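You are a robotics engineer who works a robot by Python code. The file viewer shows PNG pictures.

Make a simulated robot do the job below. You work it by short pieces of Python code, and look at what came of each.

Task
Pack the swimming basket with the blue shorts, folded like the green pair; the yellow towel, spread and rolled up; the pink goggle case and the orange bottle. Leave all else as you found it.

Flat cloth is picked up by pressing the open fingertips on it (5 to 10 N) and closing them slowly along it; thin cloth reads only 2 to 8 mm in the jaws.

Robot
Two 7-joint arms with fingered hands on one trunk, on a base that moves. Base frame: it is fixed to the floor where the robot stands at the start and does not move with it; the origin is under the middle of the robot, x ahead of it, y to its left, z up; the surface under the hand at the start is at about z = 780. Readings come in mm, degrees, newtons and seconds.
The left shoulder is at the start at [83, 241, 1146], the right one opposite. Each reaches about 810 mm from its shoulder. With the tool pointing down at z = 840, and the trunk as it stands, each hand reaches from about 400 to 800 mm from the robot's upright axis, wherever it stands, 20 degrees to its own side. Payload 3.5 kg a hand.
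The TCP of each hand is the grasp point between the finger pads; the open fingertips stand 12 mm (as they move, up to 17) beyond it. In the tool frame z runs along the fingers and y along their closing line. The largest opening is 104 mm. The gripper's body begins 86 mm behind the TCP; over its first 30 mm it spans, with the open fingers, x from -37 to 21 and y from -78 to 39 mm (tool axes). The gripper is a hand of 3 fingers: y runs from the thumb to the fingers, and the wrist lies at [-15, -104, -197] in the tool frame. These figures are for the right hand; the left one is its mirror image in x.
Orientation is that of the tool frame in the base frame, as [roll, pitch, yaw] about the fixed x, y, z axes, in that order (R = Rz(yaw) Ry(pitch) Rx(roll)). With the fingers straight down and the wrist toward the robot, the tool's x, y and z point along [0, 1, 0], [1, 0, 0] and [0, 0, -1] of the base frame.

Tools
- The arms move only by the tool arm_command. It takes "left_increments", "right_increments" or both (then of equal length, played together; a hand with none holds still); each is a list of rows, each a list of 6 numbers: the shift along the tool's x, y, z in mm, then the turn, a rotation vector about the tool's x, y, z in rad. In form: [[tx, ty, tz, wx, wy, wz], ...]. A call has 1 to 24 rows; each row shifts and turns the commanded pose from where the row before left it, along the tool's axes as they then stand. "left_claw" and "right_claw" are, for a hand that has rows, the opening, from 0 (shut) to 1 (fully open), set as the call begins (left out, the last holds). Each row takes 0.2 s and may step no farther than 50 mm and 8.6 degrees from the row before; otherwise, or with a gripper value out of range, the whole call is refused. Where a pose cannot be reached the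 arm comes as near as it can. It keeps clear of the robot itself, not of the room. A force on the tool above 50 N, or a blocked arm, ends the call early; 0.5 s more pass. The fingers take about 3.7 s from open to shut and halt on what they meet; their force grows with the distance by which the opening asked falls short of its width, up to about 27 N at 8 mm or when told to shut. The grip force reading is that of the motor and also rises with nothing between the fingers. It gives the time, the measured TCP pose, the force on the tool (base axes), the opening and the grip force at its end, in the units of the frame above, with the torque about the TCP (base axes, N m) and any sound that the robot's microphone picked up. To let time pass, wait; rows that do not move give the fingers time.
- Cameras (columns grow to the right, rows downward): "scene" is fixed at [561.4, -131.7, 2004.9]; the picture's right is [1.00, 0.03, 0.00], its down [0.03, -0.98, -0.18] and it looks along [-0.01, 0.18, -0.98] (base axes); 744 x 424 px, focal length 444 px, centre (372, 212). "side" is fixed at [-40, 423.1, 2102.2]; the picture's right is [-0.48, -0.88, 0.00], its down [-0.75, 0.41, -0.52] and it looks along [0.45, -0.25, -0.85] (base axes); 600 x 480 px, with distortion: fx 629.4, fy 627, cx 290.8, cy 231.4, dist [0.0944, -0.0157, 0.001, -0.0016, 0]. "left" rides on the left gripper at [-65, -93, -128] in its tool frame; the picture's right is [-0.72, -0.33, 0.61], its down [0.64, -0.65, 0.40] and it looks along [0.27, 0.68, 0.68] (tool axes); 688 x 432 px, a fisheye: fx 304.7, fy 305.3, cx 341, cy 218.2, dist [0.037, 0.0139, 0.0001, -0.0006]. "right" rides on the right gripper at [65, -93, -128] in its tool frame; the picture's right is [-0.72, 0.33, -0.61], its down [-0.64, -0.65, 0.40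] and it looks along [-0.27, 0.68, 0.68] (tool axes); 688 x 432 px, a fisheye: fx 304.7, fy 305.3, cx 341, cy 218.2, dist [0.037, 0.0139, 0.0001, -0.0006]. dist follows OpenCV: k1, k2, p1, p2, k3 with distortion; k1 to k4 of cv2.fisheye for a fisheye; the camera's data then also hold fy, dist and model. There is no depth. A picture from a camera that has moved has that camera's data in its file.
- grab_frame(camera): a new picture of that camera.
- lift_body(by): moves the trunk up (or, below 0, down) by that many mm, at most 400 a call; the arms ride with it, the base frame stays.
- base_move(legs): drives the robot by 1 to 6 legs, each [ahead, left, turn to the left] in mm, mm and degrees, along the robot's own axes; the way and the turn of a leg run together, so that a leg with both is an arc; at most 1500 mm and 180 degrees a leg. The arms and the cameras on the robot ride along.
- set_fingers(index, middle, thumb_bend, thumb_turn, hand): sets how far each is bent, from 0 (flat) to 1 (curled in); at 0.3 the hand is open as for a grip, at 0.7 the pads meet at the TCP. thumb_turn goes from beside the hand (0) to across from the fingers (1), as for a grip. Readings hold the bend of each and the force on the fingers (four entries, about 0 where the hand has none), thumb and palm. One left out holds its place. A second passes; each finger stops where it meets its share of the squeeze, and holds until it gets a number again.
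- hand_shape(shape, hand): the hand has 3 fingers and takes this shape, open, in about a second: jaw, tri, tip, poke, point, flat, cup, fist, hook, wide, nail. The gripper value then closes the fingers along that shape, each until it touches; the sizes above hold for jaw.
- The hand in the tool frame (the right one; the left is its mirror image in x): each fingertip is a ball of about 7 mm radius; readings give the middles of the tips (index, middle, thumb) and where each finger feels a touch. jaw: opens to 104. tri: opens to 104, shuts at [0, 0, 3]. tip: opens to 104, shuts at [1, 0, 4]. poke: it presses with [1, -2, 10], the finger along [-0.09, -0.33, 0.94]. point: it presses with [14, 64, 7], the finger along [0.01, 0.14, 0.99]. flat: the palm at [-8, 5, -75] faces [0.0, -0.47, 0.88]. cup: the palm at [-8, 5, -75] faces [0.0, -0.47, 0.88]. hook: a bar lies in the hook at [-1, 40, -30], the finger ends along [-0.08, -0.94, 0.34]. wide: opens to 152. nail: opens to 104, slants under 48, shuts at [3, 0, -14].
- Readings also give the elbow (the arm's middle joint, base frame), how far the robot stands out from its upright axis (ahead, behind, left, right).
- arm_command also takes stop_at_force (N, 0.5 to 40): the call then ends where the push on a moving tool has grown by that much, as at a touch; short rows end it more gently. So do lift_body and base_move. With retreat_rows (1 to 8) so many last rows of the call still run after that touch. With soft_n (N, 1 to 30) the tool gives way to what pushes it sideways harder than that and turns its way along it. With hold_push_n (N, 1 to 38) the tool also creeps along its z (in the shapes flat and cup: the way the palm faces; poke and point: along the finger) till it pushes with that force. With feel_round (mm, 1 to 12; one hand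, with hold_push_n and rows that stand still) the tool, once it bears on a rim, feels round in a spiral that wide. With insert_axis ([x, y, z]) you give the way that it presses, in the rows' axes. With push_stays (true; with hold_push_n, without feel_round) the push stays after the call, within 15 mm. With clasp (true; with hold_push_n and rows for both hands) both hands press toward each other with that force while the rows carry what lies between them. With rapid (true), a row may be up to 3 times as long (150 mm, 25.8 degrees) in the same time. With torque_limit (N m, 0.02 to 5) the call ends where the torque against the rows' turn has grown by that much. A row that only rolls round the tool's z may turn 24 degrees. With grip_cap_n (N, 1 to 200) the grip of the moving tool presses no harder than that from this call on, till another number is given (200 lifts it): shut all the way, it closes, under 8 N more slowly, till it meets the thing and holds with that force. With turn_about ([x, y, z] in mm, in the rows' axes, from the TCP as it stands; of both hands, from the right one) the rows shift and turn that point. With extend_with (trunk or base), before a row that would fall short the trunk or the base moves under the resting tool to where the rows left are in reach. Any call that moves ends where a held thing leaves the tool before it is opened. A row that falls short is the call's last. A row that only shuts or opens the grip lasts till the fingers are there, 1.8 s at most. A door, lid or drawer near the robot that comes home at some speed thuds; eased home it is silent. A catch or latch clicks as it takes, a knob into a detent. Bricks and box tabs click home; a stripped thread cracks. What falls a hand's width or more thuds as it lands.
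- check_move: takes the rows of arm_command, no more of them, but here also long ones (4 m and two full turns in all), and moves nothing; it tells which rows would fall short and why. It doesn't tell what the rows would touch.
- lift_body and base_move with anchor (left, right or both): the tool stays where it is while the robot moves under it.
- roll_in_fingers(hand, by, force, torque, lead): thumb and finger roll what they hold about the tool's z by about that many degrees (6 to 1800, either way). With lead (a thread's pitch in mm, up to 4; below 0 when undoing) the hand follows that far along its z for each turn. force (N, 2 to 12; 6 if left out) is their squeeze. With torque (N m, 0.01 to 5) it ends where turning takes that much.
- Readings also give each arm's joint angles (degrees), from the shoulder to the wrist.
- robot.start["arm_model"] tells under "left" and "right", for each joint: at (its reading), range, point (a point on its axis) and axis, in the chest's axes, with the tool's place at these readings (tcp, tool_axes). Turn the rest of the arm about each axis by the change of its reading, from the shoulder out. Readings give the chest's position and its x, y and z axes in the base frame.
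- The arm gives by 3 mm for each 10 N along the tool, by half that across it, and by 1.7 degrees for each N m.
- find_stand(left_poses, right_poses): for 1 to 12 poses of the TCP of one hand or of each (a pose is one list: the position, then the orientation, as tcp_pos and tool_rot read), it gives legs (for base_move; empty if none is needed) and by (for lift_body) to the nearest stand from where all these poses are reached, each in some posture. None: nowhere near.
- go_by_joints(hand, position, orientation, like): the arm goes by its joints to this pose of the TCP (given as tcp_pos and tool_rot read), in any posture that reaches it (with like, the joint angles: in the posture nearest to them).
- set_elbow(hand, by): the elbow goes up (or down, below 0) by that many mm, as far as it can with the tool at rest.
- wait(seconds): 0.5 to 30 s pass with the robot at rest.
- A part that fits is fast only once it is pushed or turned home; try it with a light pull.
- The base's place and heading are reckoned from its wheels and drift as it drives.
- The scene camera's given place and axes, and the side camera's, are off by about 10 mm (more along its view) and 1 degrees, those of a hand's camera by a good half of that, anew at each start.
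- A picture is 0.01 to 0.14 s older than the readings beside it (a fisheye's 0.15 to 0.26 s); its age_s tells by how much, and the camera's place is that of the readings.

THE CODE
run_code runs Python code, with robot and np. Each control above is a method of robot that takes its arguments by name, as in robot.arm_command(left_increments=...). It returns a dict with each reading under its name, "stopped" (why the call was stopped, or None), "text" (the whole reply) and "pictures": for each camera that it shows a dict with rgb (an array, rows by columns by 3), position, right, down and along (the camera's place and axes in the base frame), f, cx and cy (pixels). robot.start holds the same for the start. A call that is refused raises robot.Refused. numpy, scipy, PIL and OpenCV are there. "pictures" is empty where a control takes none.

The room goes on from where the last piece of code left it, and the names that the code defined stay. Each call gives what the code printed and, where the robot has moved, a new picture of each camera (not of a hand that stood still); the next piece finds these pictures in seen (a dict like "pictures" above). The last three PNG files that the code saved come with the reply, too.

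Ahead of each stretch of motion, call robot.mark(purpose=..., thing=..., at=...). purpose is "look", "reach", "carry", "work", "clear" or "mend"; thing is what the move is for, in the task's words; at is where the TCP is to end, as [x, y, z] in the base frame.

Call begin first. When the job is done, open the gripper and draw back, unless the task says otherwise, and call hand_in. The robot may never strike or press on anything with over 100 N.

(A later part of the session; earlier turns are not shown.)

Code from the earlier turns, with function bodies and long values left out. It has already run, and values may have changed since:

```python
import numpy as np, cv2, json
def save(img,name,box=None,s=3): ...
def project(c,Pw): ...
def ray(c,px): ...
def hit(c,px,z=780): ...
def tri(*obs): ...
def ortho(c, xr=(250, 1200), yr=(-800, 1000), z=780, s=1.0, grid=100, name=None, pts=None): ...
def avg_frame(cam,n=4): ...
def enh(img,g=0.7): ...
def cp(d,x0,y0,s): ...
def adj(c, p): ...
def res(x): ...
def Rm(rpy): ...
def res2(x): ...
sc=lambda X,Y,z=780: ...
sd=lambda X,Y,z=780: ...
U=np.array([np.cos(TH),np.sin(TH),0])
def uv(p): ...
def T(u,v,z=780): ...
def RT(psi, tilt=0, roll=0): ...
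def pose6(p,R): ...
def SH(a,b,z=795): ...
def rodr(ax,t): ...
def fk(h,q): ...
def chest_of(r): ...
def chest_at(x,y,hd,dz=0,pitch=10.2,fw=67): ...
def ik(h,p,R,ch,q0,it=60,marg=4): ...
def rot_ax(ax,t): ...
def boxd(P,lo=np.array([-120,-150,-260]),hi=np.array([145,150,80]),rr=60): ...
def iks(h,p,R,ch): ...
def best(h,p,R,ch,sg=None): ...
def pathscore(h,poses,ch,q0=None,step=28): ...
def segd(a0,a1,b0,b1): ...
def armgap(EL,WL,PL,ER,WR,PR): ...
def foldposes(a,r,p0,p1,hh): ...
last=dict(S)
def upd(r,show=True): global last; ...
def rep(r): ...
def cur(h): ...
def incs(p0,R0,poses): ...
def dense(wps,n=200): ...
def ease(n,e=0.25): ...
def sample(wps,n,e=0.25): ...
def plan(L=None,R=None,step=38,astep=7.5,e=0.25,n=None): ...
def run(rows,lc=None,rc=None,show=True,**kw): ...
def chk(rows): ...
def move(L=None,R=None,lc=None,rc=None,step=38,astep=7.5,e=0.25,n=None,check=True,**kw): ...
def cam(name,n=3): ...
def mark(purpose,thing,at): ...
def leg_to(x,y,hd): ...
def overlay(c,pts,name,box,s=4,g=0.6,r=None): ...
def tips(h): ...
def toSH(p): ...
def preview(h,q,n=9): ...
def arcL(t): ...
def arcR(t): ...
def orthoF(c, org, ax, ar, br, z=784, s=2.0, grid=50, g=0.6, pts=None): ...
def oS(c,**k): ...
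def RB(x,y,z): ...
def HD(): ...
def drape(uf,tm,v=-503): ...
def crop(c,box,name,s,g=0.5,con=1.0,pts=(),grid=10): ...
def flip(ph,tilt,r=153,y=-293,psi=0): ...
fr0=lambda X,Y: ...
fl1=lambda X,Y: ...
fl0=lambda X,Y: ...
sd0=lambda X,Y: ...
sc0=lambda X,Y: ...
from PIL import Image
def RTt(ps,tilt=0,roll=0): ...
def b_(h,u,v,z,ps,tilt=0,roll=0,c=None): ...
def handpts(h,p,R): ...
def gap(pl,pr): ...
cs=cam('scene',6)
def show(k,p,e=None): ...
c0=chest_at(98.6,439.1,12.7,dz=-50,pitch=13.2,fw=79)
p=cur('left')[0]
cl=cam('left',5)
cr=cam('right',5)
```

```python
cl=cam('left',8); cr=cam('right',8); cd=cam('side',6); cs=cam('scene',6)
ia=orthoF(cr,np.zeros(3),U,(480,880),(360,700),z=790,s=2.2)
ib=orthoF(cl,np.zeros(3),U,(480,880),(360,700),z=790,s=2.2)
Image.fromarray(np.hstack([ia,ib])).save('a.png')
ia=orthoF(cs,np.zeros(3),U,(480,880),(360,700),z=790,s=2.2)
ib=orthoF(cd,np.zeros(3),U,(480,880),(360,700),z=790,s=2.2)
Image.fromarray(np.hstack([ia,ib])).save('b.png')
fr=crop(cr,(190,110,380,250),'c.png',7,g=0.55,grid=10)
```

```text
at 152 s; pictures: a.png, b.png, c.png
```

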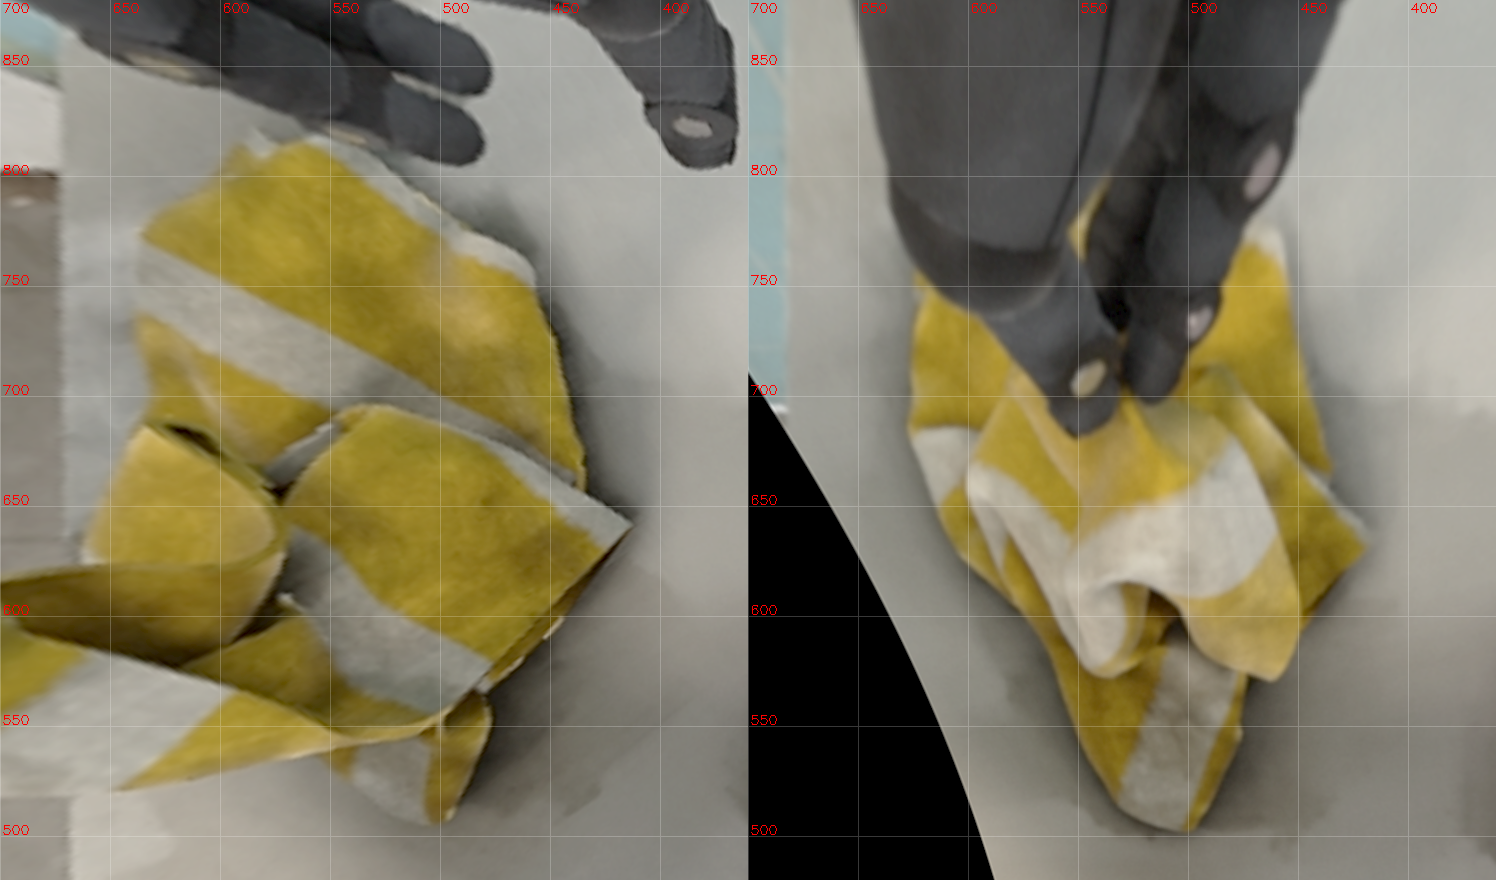

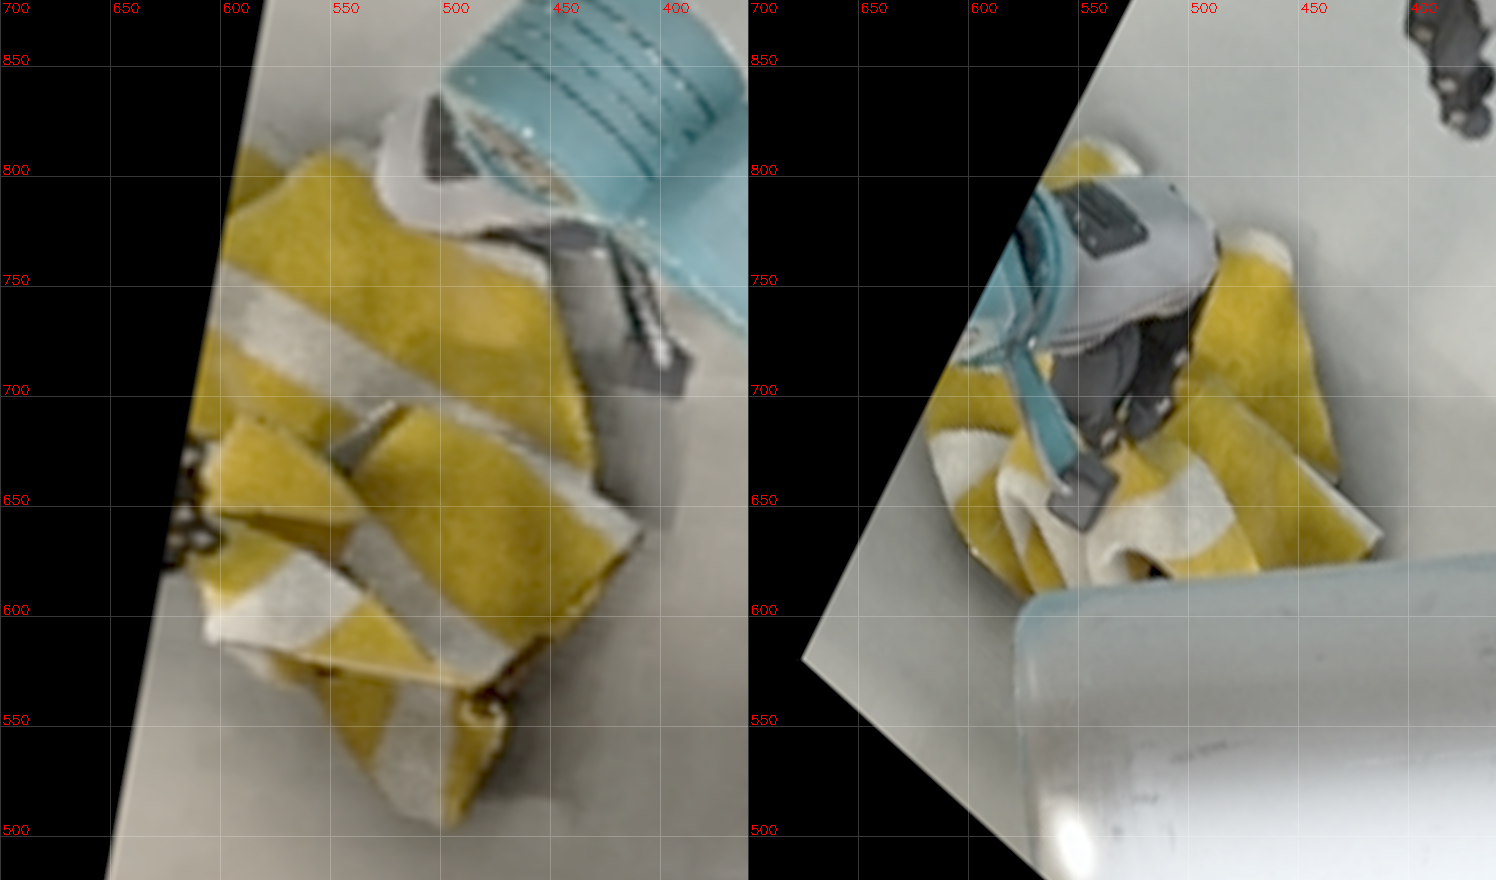

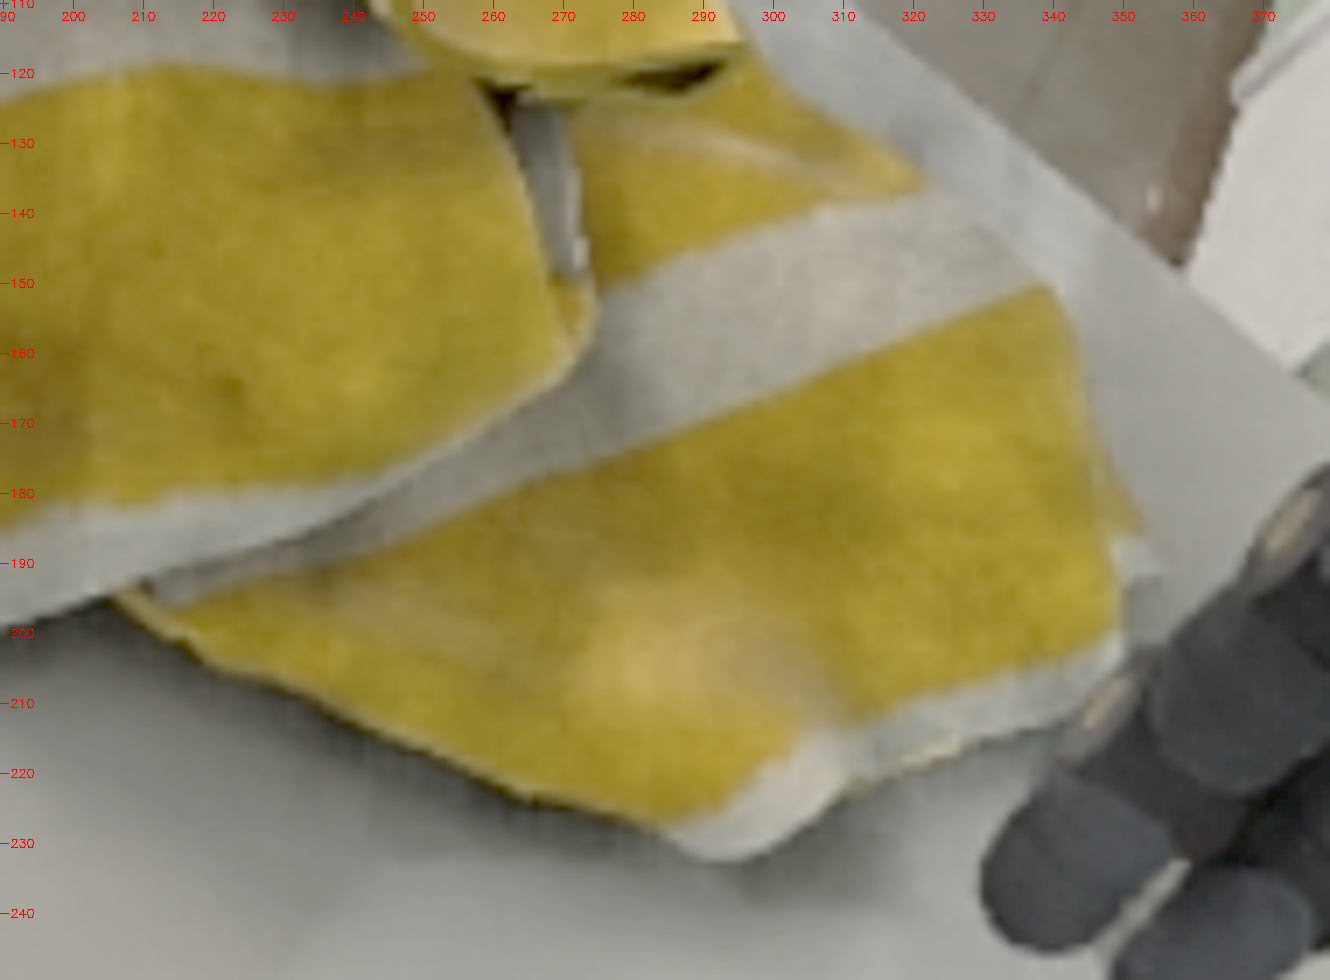

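```python
for px in [(375,97),(328,57),(357,148),(366,120)]: show(str(px),hit(cr,px,0))
ch=chest_of(last)
for a in [(640,500,1300,-110,0),(640,500,1300,-110,25),(640,500,1300,-110,40),(620,480,1300,-110,35),(620,480,1300,-130,35),(620,480,1250,-110,20),(620,480,1250,-130,20),(600,460,1280,-110,30)]: b_('left',*a)
for a in [(696,476,1010,30,0,90),(696,476,1010,0,0,90),(696,476,1010,45,0,90),(696,476,1010,30,0,70),(700,330,1040,40,0,60),(720,260,1030,50,0,35)]: b_('right',*a)
Lw=[(T(628,518,1040),RTt(-58,0)),(T(625,505,1170),RTt(-85,15)),(T(620,490,1290),RTt(-110,30))]
Rw=[(T(735,310,985),RTt(70,0,12)),(T(715,280,1040),RTt(50,0,38))]
ps,rows=plan(Lw,Rw,step=30); print(len(rows['left']),[round(gap(a,b)) for a,b in zip(ps['left'],ps['right'])]); chk(rows)
print([round((handpts('right',*a)[0][:,2]-handpts('right',*a)[1]).min()) for a in ps['right']])
```

```text
(375, 97) [1157. 2618.    0.] 0 None
(328, 57) [ 648. 2596.    0.] 0 None
(357, 148) [1165. 1852.    0.] 0 None
(366, 120) [1155. 2210.    0.] 0 None
left (640, 500, 1300, -110, 0, 0) margin 1.3 [ 151.   10. -102.   34.  162. -114.  -59.] (array([ 493.,  677., 1317.]), 1317)
left (640, 500, 1300, -110, 25, 0) margin 13.9 [ 129.   23.  -59.   52.  146. -101.  -43.] (array([ 539.,  747., 1234.]), 1234)
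left (640, 500, 1300, -110, 40, 0) margin 21.8 [114.  25. -40.  63. 141. -93. -37.] (array([ 560.,  760., 1170.]), 1170)
left (620, 480, 1300, -110, 35, 0) margin 23.0 [116.  24. -41.  67. 139. -92. -33.] (array([ 559.,  755., 1180.]), 1180)
left (620, 480, 1300, -130, 35, 0) margin 4.6 [ 143.   15. -111.   41. -159. -110.  -72.] (array([ 522.,  706., 1279.]), 1279)
left (620, 480, 1250, -110, 20, 0) margin 21.4 [123.  27. -58.  71. 142. -94. -38.] (array([ 545.,  768., 1204.]), 1204)
left (620, 480, 1250, -130, 20, 0) margin 6.3 [ 154.   13. -132.   52. -158. -109.  -86.] (array([ 491.,  699., 1315.]), 1315)
left (600, 460, 1280, -110, 30, 0) margin 25.3 [115.  23. -42.  75. 137. -90. -29.] (array([ 561.,  754., 1176.]), 1176)
right (696, 476, 1010, 30, 0, 90) margin 31.3 [ 106.   31. -114.   95. -133.  -30.  -50.] (array([ 562.,   36., 1100.]), 1100)
right (696, 476, 1010, 0, 0, 90) margin 23.1 [ 110.   33. -119.  121.  -39.  -42. -142.] (array([ 557.,   28., 1114.]), 1114)
right (696, 476, 1010, 45, 0, 90) margin 24.8 [ 72.  21. -58.  76. 139. -54.  13.] (array([547.,  86., 960.]), 960)
right (696, 476, 1010, 30, 0, 70) margin 45.4 [ 89.  34. -77.  99. 118. -29.  37.] (array([ 549.,   25., 1038.]), 1038)
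right (700, 330, 1040, 40, 0, 60) margin 44.7 [ 79.  41. -47.  91. 119. -69.  23.] (array([ 518.,  -12., 1014.]), 1014)
right (720, 260, 1030, 50, 0, 35) margin 39.1 [101.  47. -71.  83. 124. -76.  -1.] (array([ 516.,  -31., 1099.]), 1099)
16 [64, 70, 79, 93, 110, 129, 145, 162, 180, 200, 220, 240, 253, 265, 273, 279]
every row is in reach
[921, 927, 936, 947, 958, 968, 977, 985, 993, 1001, 1008, 1014, 1019, 1022, 1024, 1025]
at 152 s; pictures: scene, side
```

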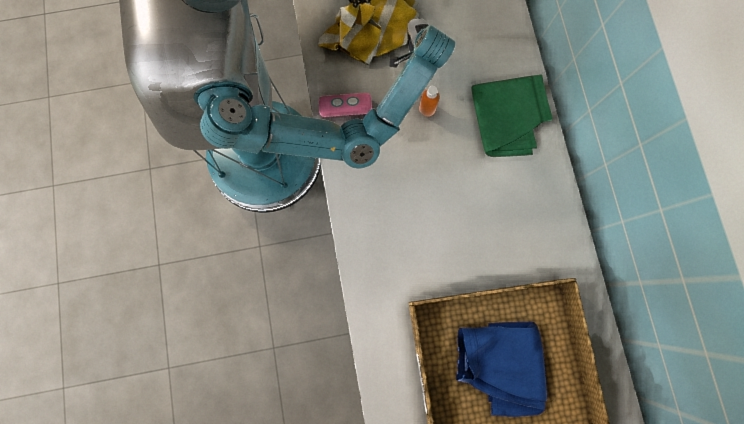

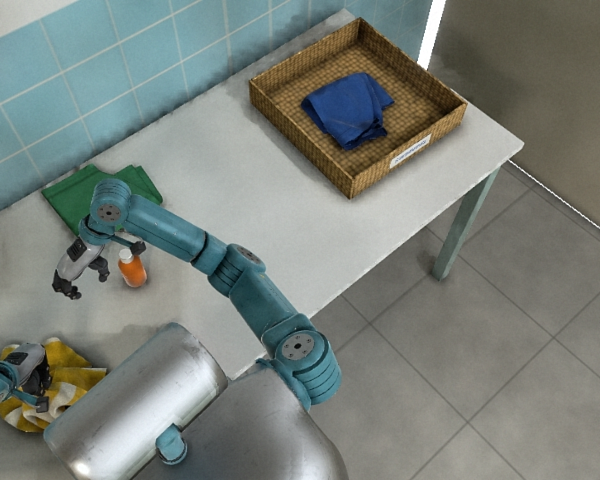

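```python
Lw=[(T(626,518,1040),RTt(-58,0)),(T(618,503,1170),RTt(-85,15)),(T(605,485,1285),RTt(-110,30))]
Rw=[(T(735,310,985),RTt(68,0,14)),(T(720,275,1040),RTt(45,0,42))]
mark('work','yellow towel',Lw[-1][0])
r=move(Lw,Rw,step=28)
r=upd(robot.wait(seconds=1),False)
cl=cam('left',5); cr=cam('right',5)
Image.fromarray(enh(cl['rgb'],0.6)).resize((1376,864),Image.LANCZOS).save('a.png')
Image.fromarray(enh(cr['rgb'],0.6)).resize((1376,864),Image.LANCZOS).save('b.png')
```

```text
every row is in reach
t 156.4 stopped: None
  left [486.9, 602.3, 1284.9] [150.3, 0.0, -8.0] F [0.3, 1.5, 0.5] open 0.0 grip 27.4 q [109.0, 14.0, -21.0, 73.0, 122.0, -104.0, -21.0]
  right [645.5, 422.1, 1039.8] [-180.0, -41.6, 147.5] F [-0.2, -0.5, -0.8] open 40.6 grip 0.1 q [77.0, 30.0, -24.0, 84.0, 96.0, -98.0, 15.0]
  >> left joints allow a turn about the tool's z of: [30.0, -170.0] | right joints allow a turn about the tool's z of: [130.0, -60.0]
at 160 s; pictures: scene, right, left, side, a.png, b.png
```

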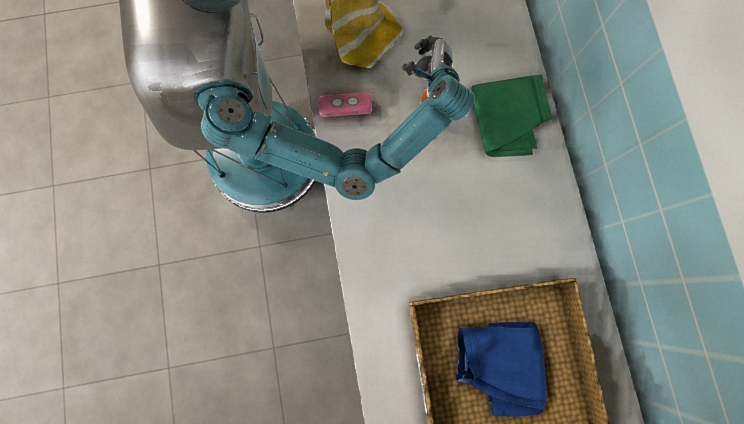

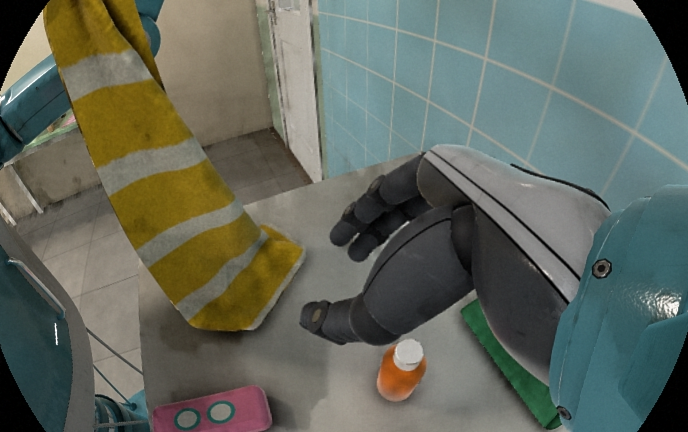

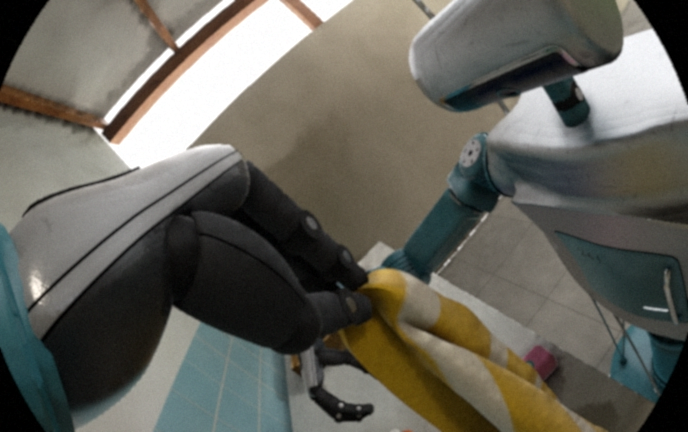

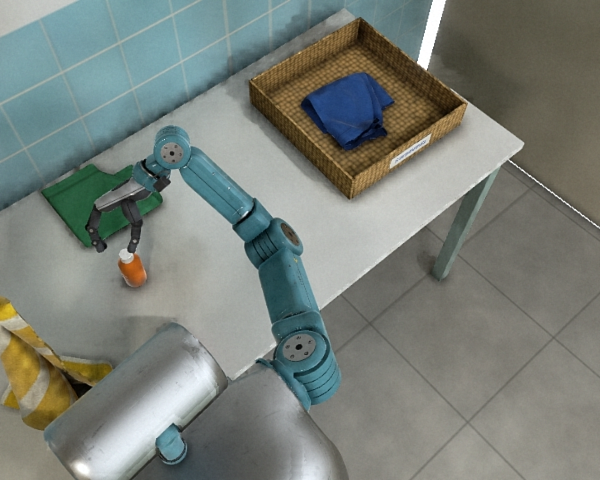

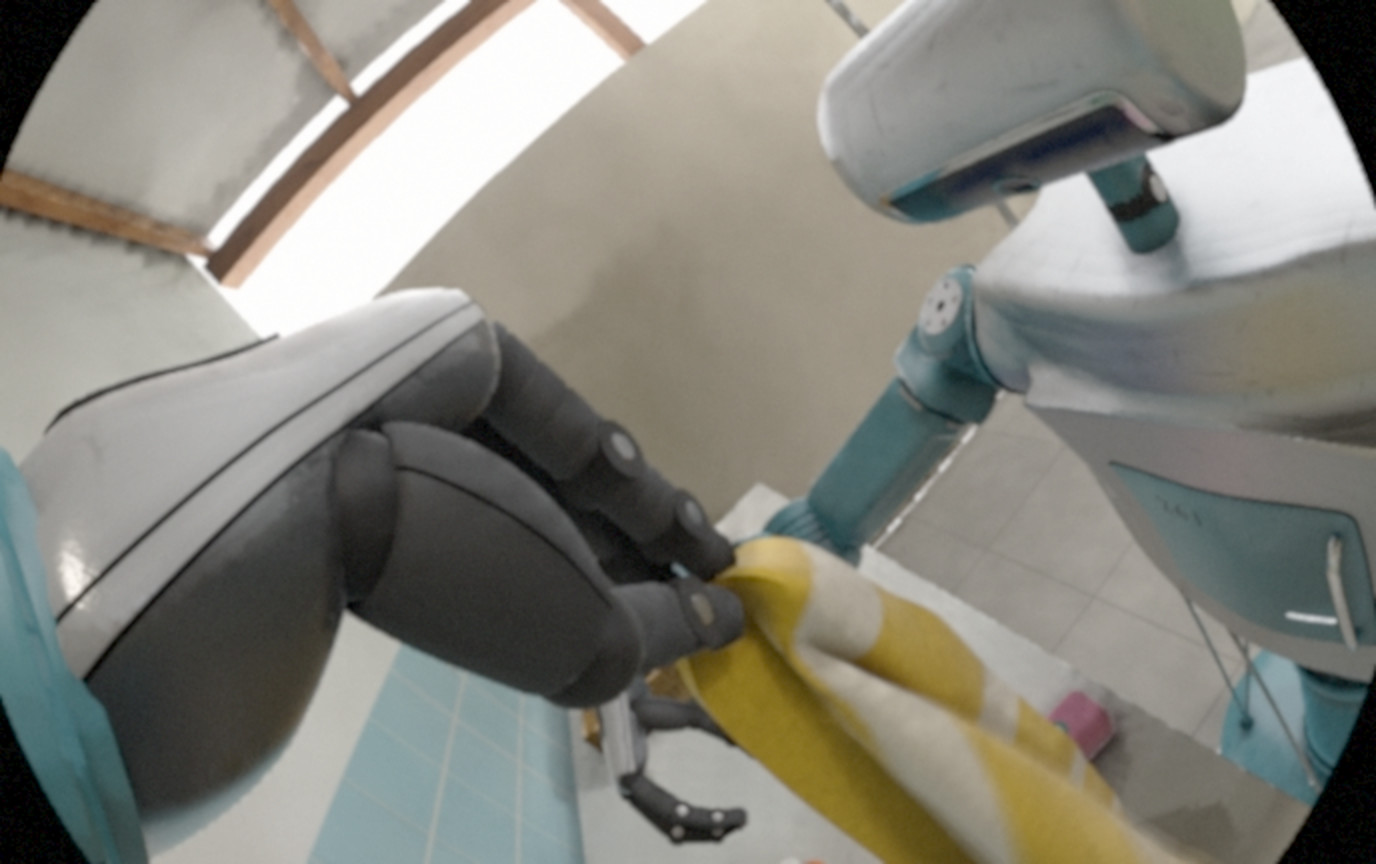

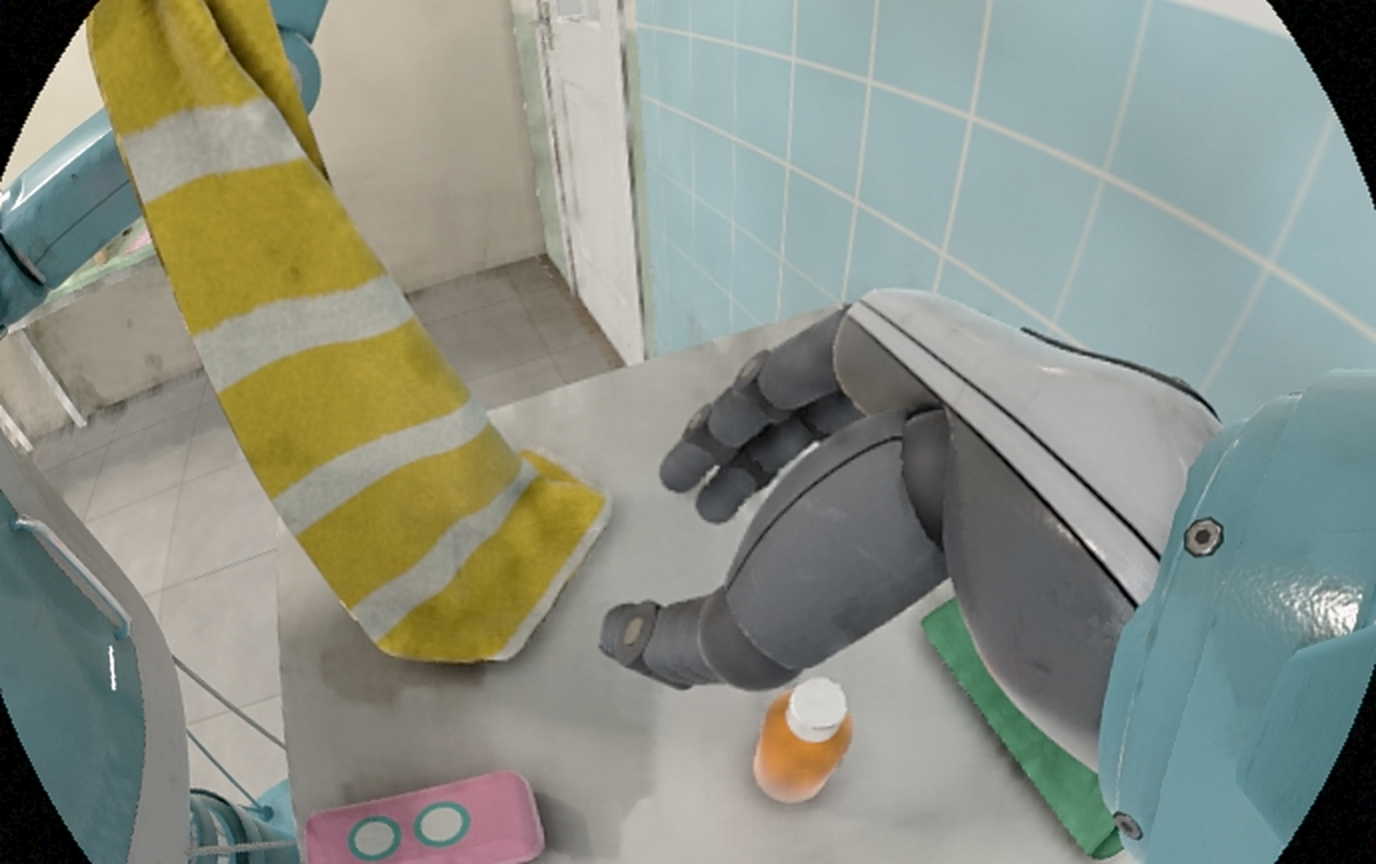

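```python
g=T(-170,460,0); lg=leg_to(g[0],g[1],12.25); print(lg)
mark('work','yellow towel',T(245,537,1285))
r=upd(robot.base_move(legs=[lg]))
r=upd(robot.wait(seconds=3),False)
print(last['robot x, y, heading'])
cl=cam('left',3); cr=cam('right',3)
Image.fromarray(enh(cl['rgb'],0.6)).resize((1376,864),Image.LANCZOS).save('a.png')
Image.fromarray(enh(cr['rgb'],0.6)).resize((1376,864),Image.LANCZOS).save('b.png')
```

```text
[-359.31686391520356, 53.23011364703648, -0.4499999999999993]
t 162.8 stopped: None
  left [131.8, 574.5, 1284.9] [150.3, 0.0, -8.5] F [-0.3, 1.5, -0.1] open 0.0 grip 27.1 q [109.0, 14.0, -21.0, 73.0, 122.0, -104.0, -21.0]
  right [288.8, 392.6, 1039.9] [-180.0, -41.6, 147.0] F [-0.3, -0.2, -0.6] open 40.6 grip 0.0 q [77.0, 30.0, -24.0, 84.0, 96.0, -98.0, 15.0]
[-258.8, 418.3, 12.0]
at 169 s; pictures: scene, right, left, side, a.png, b.png
```

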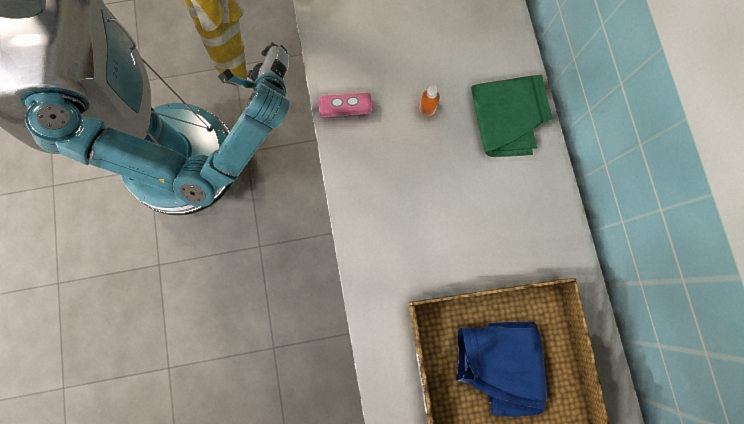

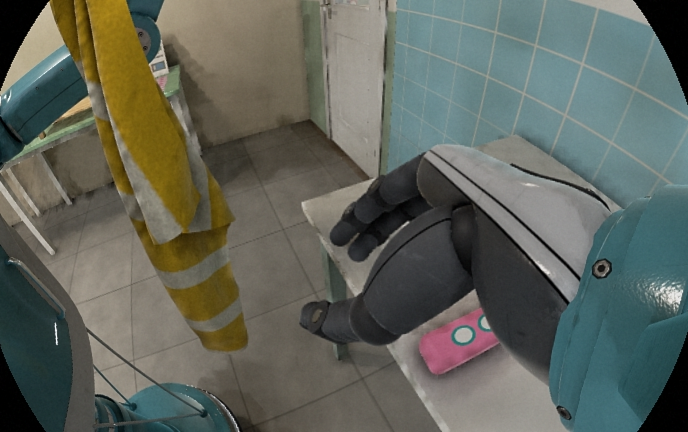

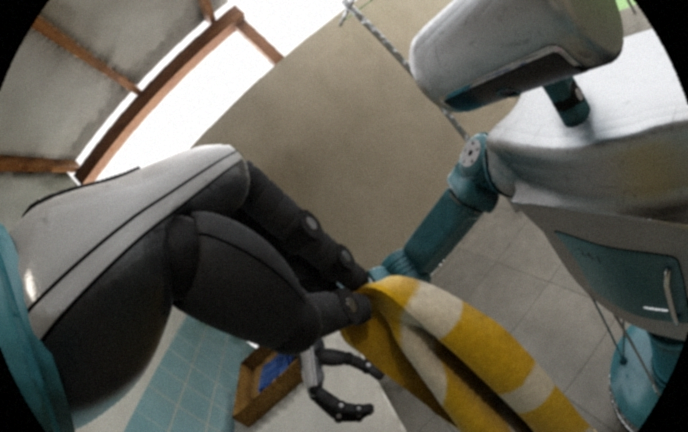

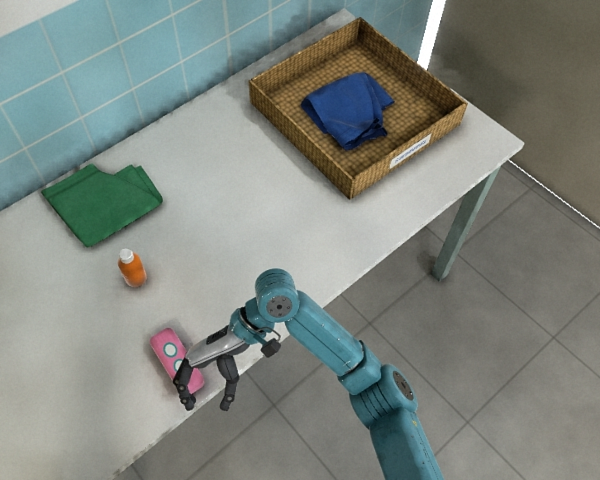

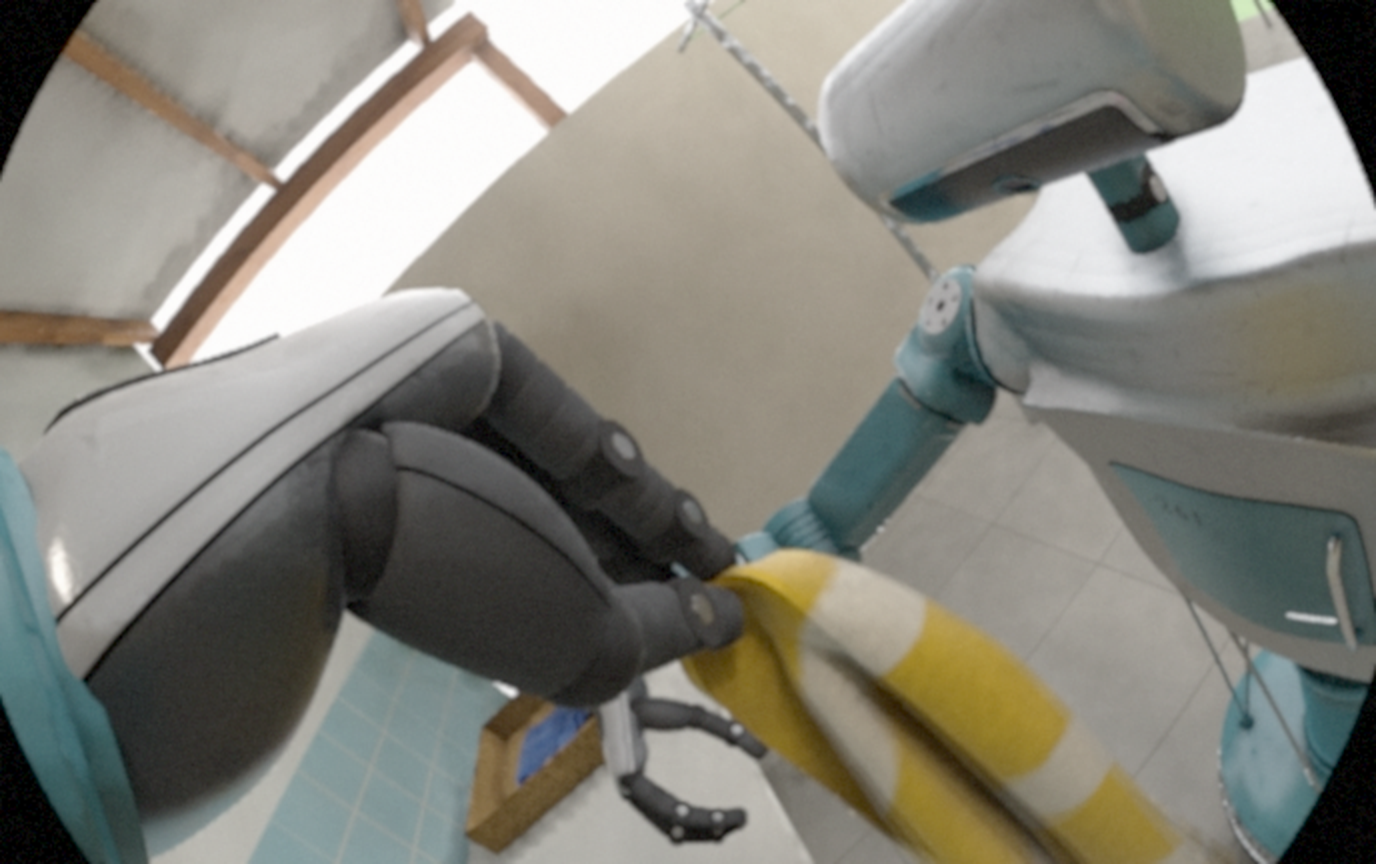

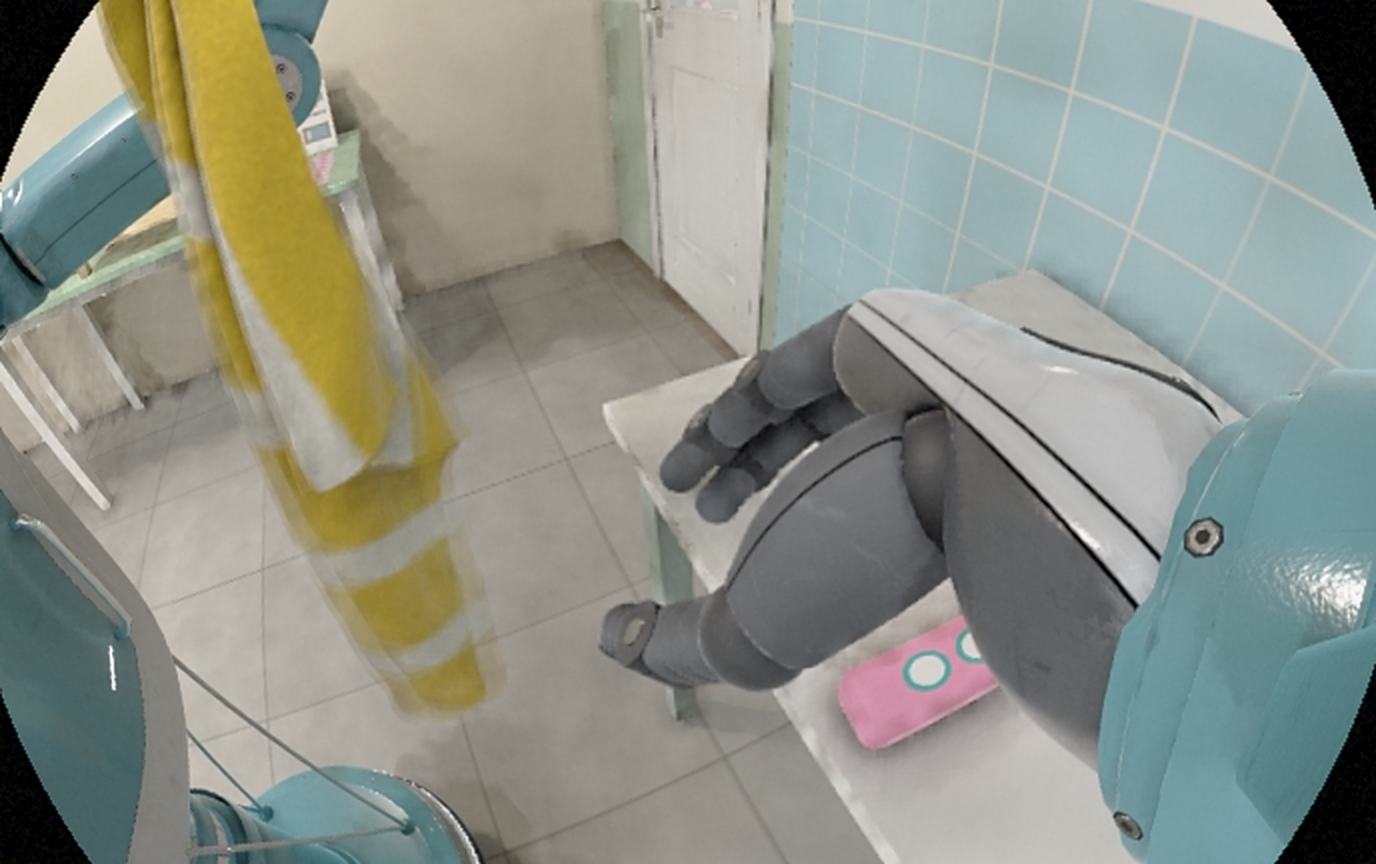

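```python
r=upd(robot.wait(seconds=10),False)
fs=[cam('right',1) for i in range(4)]
ims=[enh(f['rgb'],0.55)[0:370,40:280] for f in fs]
Image.fromarray(np.hstack(ims)).resize((1440,555),Image.LANCZOS).save('c.png')
cr=cam('right',3); cs=cam('scene',3); cl=cam('left',3)
fr=crop(cr,(60,20,280,280),'a.png',4.5,g=0.55,grid=20)
f1=crop(cs,(160,0,300,110),'b.png',7,g=0.55,grid=10)
```

```text
at 182 s; pictures: scene, side, c.png, a.png, b.png
```

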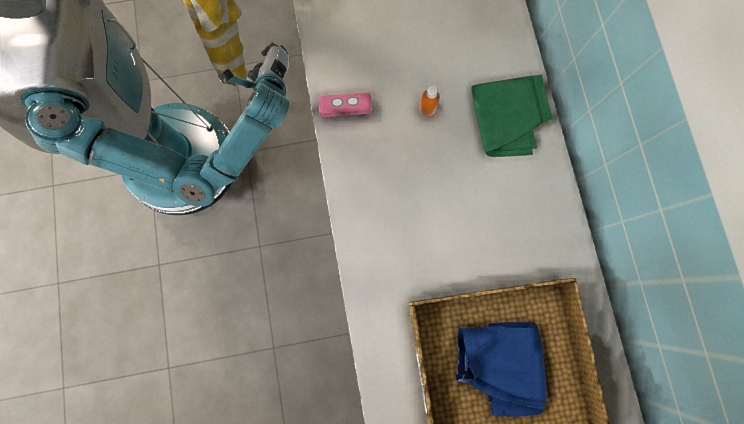

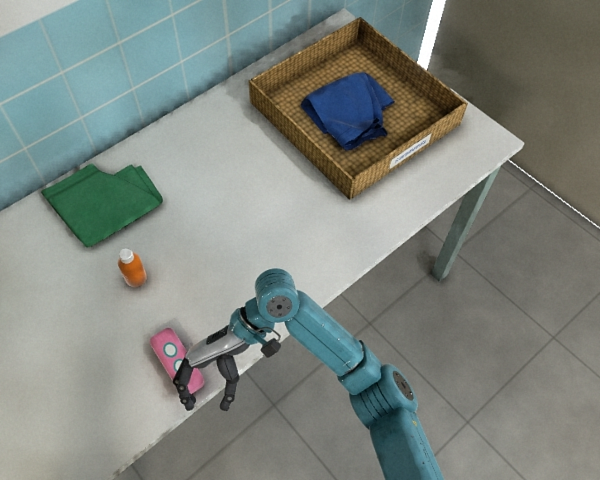

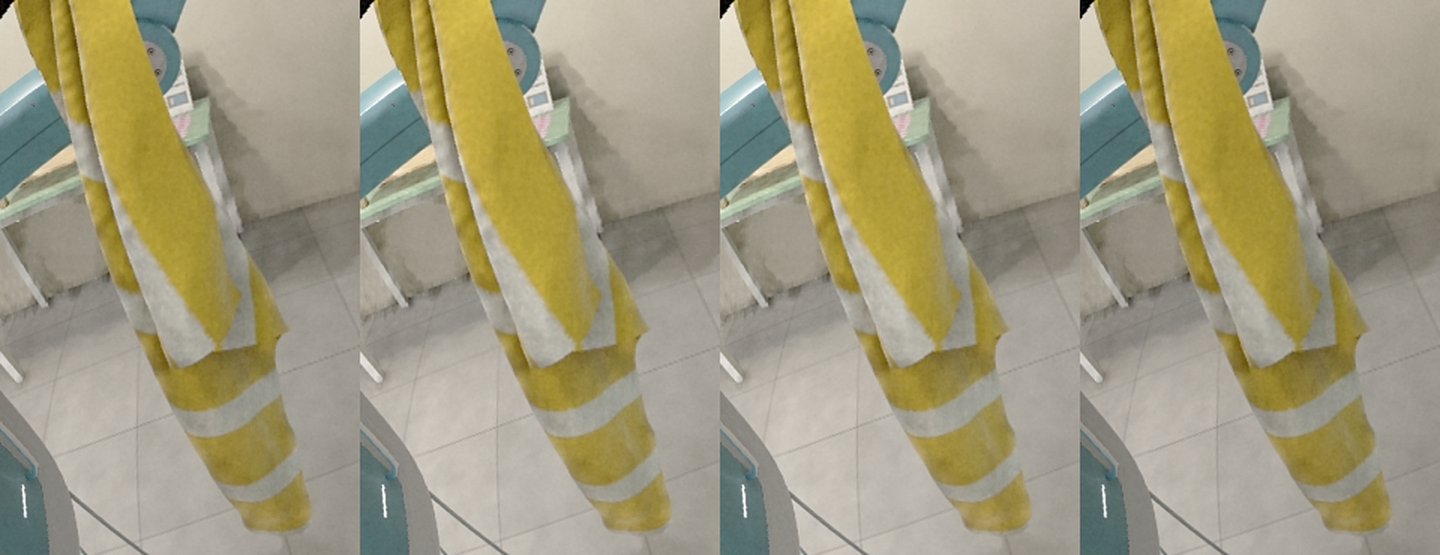

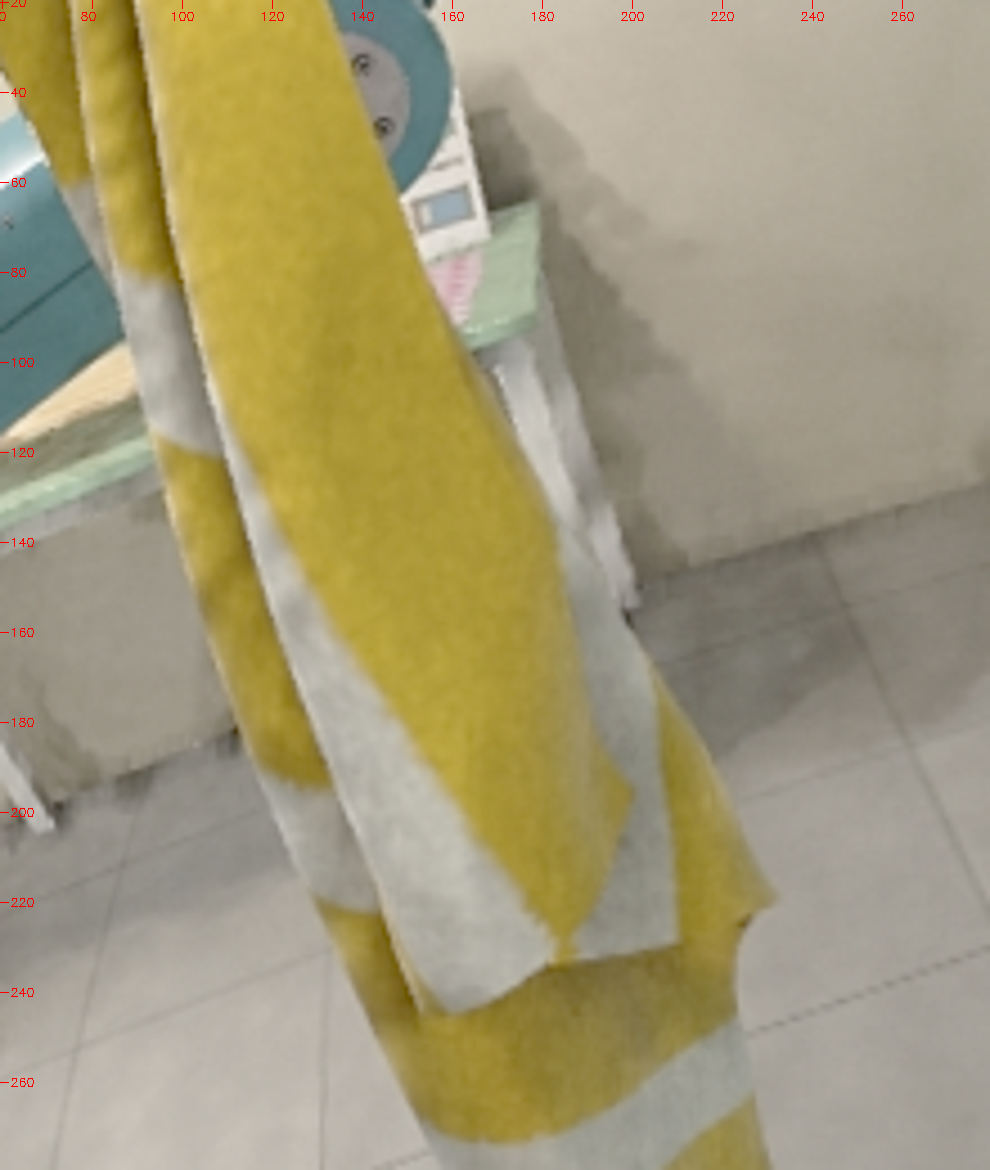

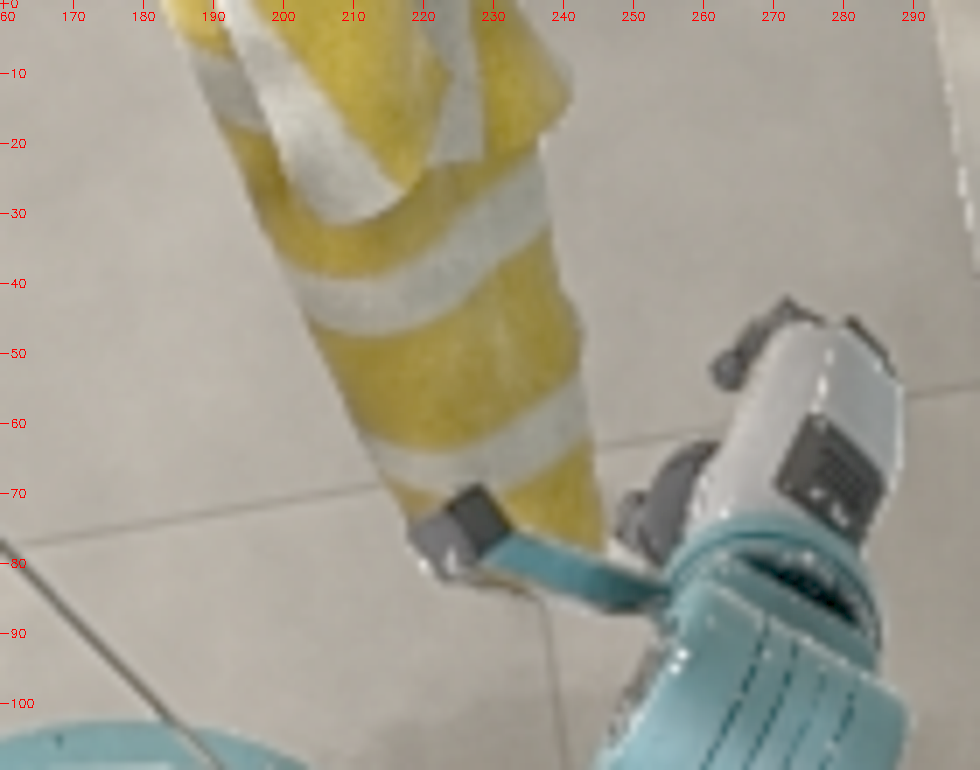

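```python
cr=cam('right',4); cs=cam('scene',4); cl=cam('left',4)
def rf(p):
    x,y,h=last['robot x, y, heading']; d=Rm([0,0,-h])@(np.asarray(p)-[x,y,0]); return np.round(d)
G={}
for k,(a,b) in {'A':((200,195),(223.5,10)),'s1a':((183,234),(217,27)),'tube':((158,245),(208,31)),'s1b':((210,228),(228,22)),'vtx':((232,220),(241,13)),'s1back':((187,233),(220,23))}.items():
    p,e=tri((cr,a),(cs,b)); G[k]=p; print(k,rf(p),e)
print('B',rf(cur('left')[0]),'R',rf(cur('right')[0]),'cam',rf(cr['position']))
print(np.linalg.norm(G['A']-cur('left')[0]))
fr=crop(cr,(140,130,250,260),'a.png',8,g=0.7,con=1.3,grid=10)
f1=crop(cs,(195,0,250,40),'b.png',18,g=0.7,con=1.3,grid=10)
fl=crop(cl,(330,250,600,432),'c.png',4,g=0.6,grid=20,pts=list(G.values()))
```

```text
A [455.  46. 991.] [0.0, 0.0]
s1a [428.  15. 972.] [1.4, 1.4]
tube [406.  -2. 985.] [3.2, 3.2]
s1b [451.  47. 941.] [0.0, 0.0]
vtx [477. 103. 893.] [0.9, 0.9]
s1back [428.  42. 949.] [3.9, 3.9]
B [ 414.   71. 1285.] R [ 530. -139. 1040.] cam [ 491. -234. 1184.]
297.96207860705607
at 182 s; pictures: a.png, b.png, c.png
```

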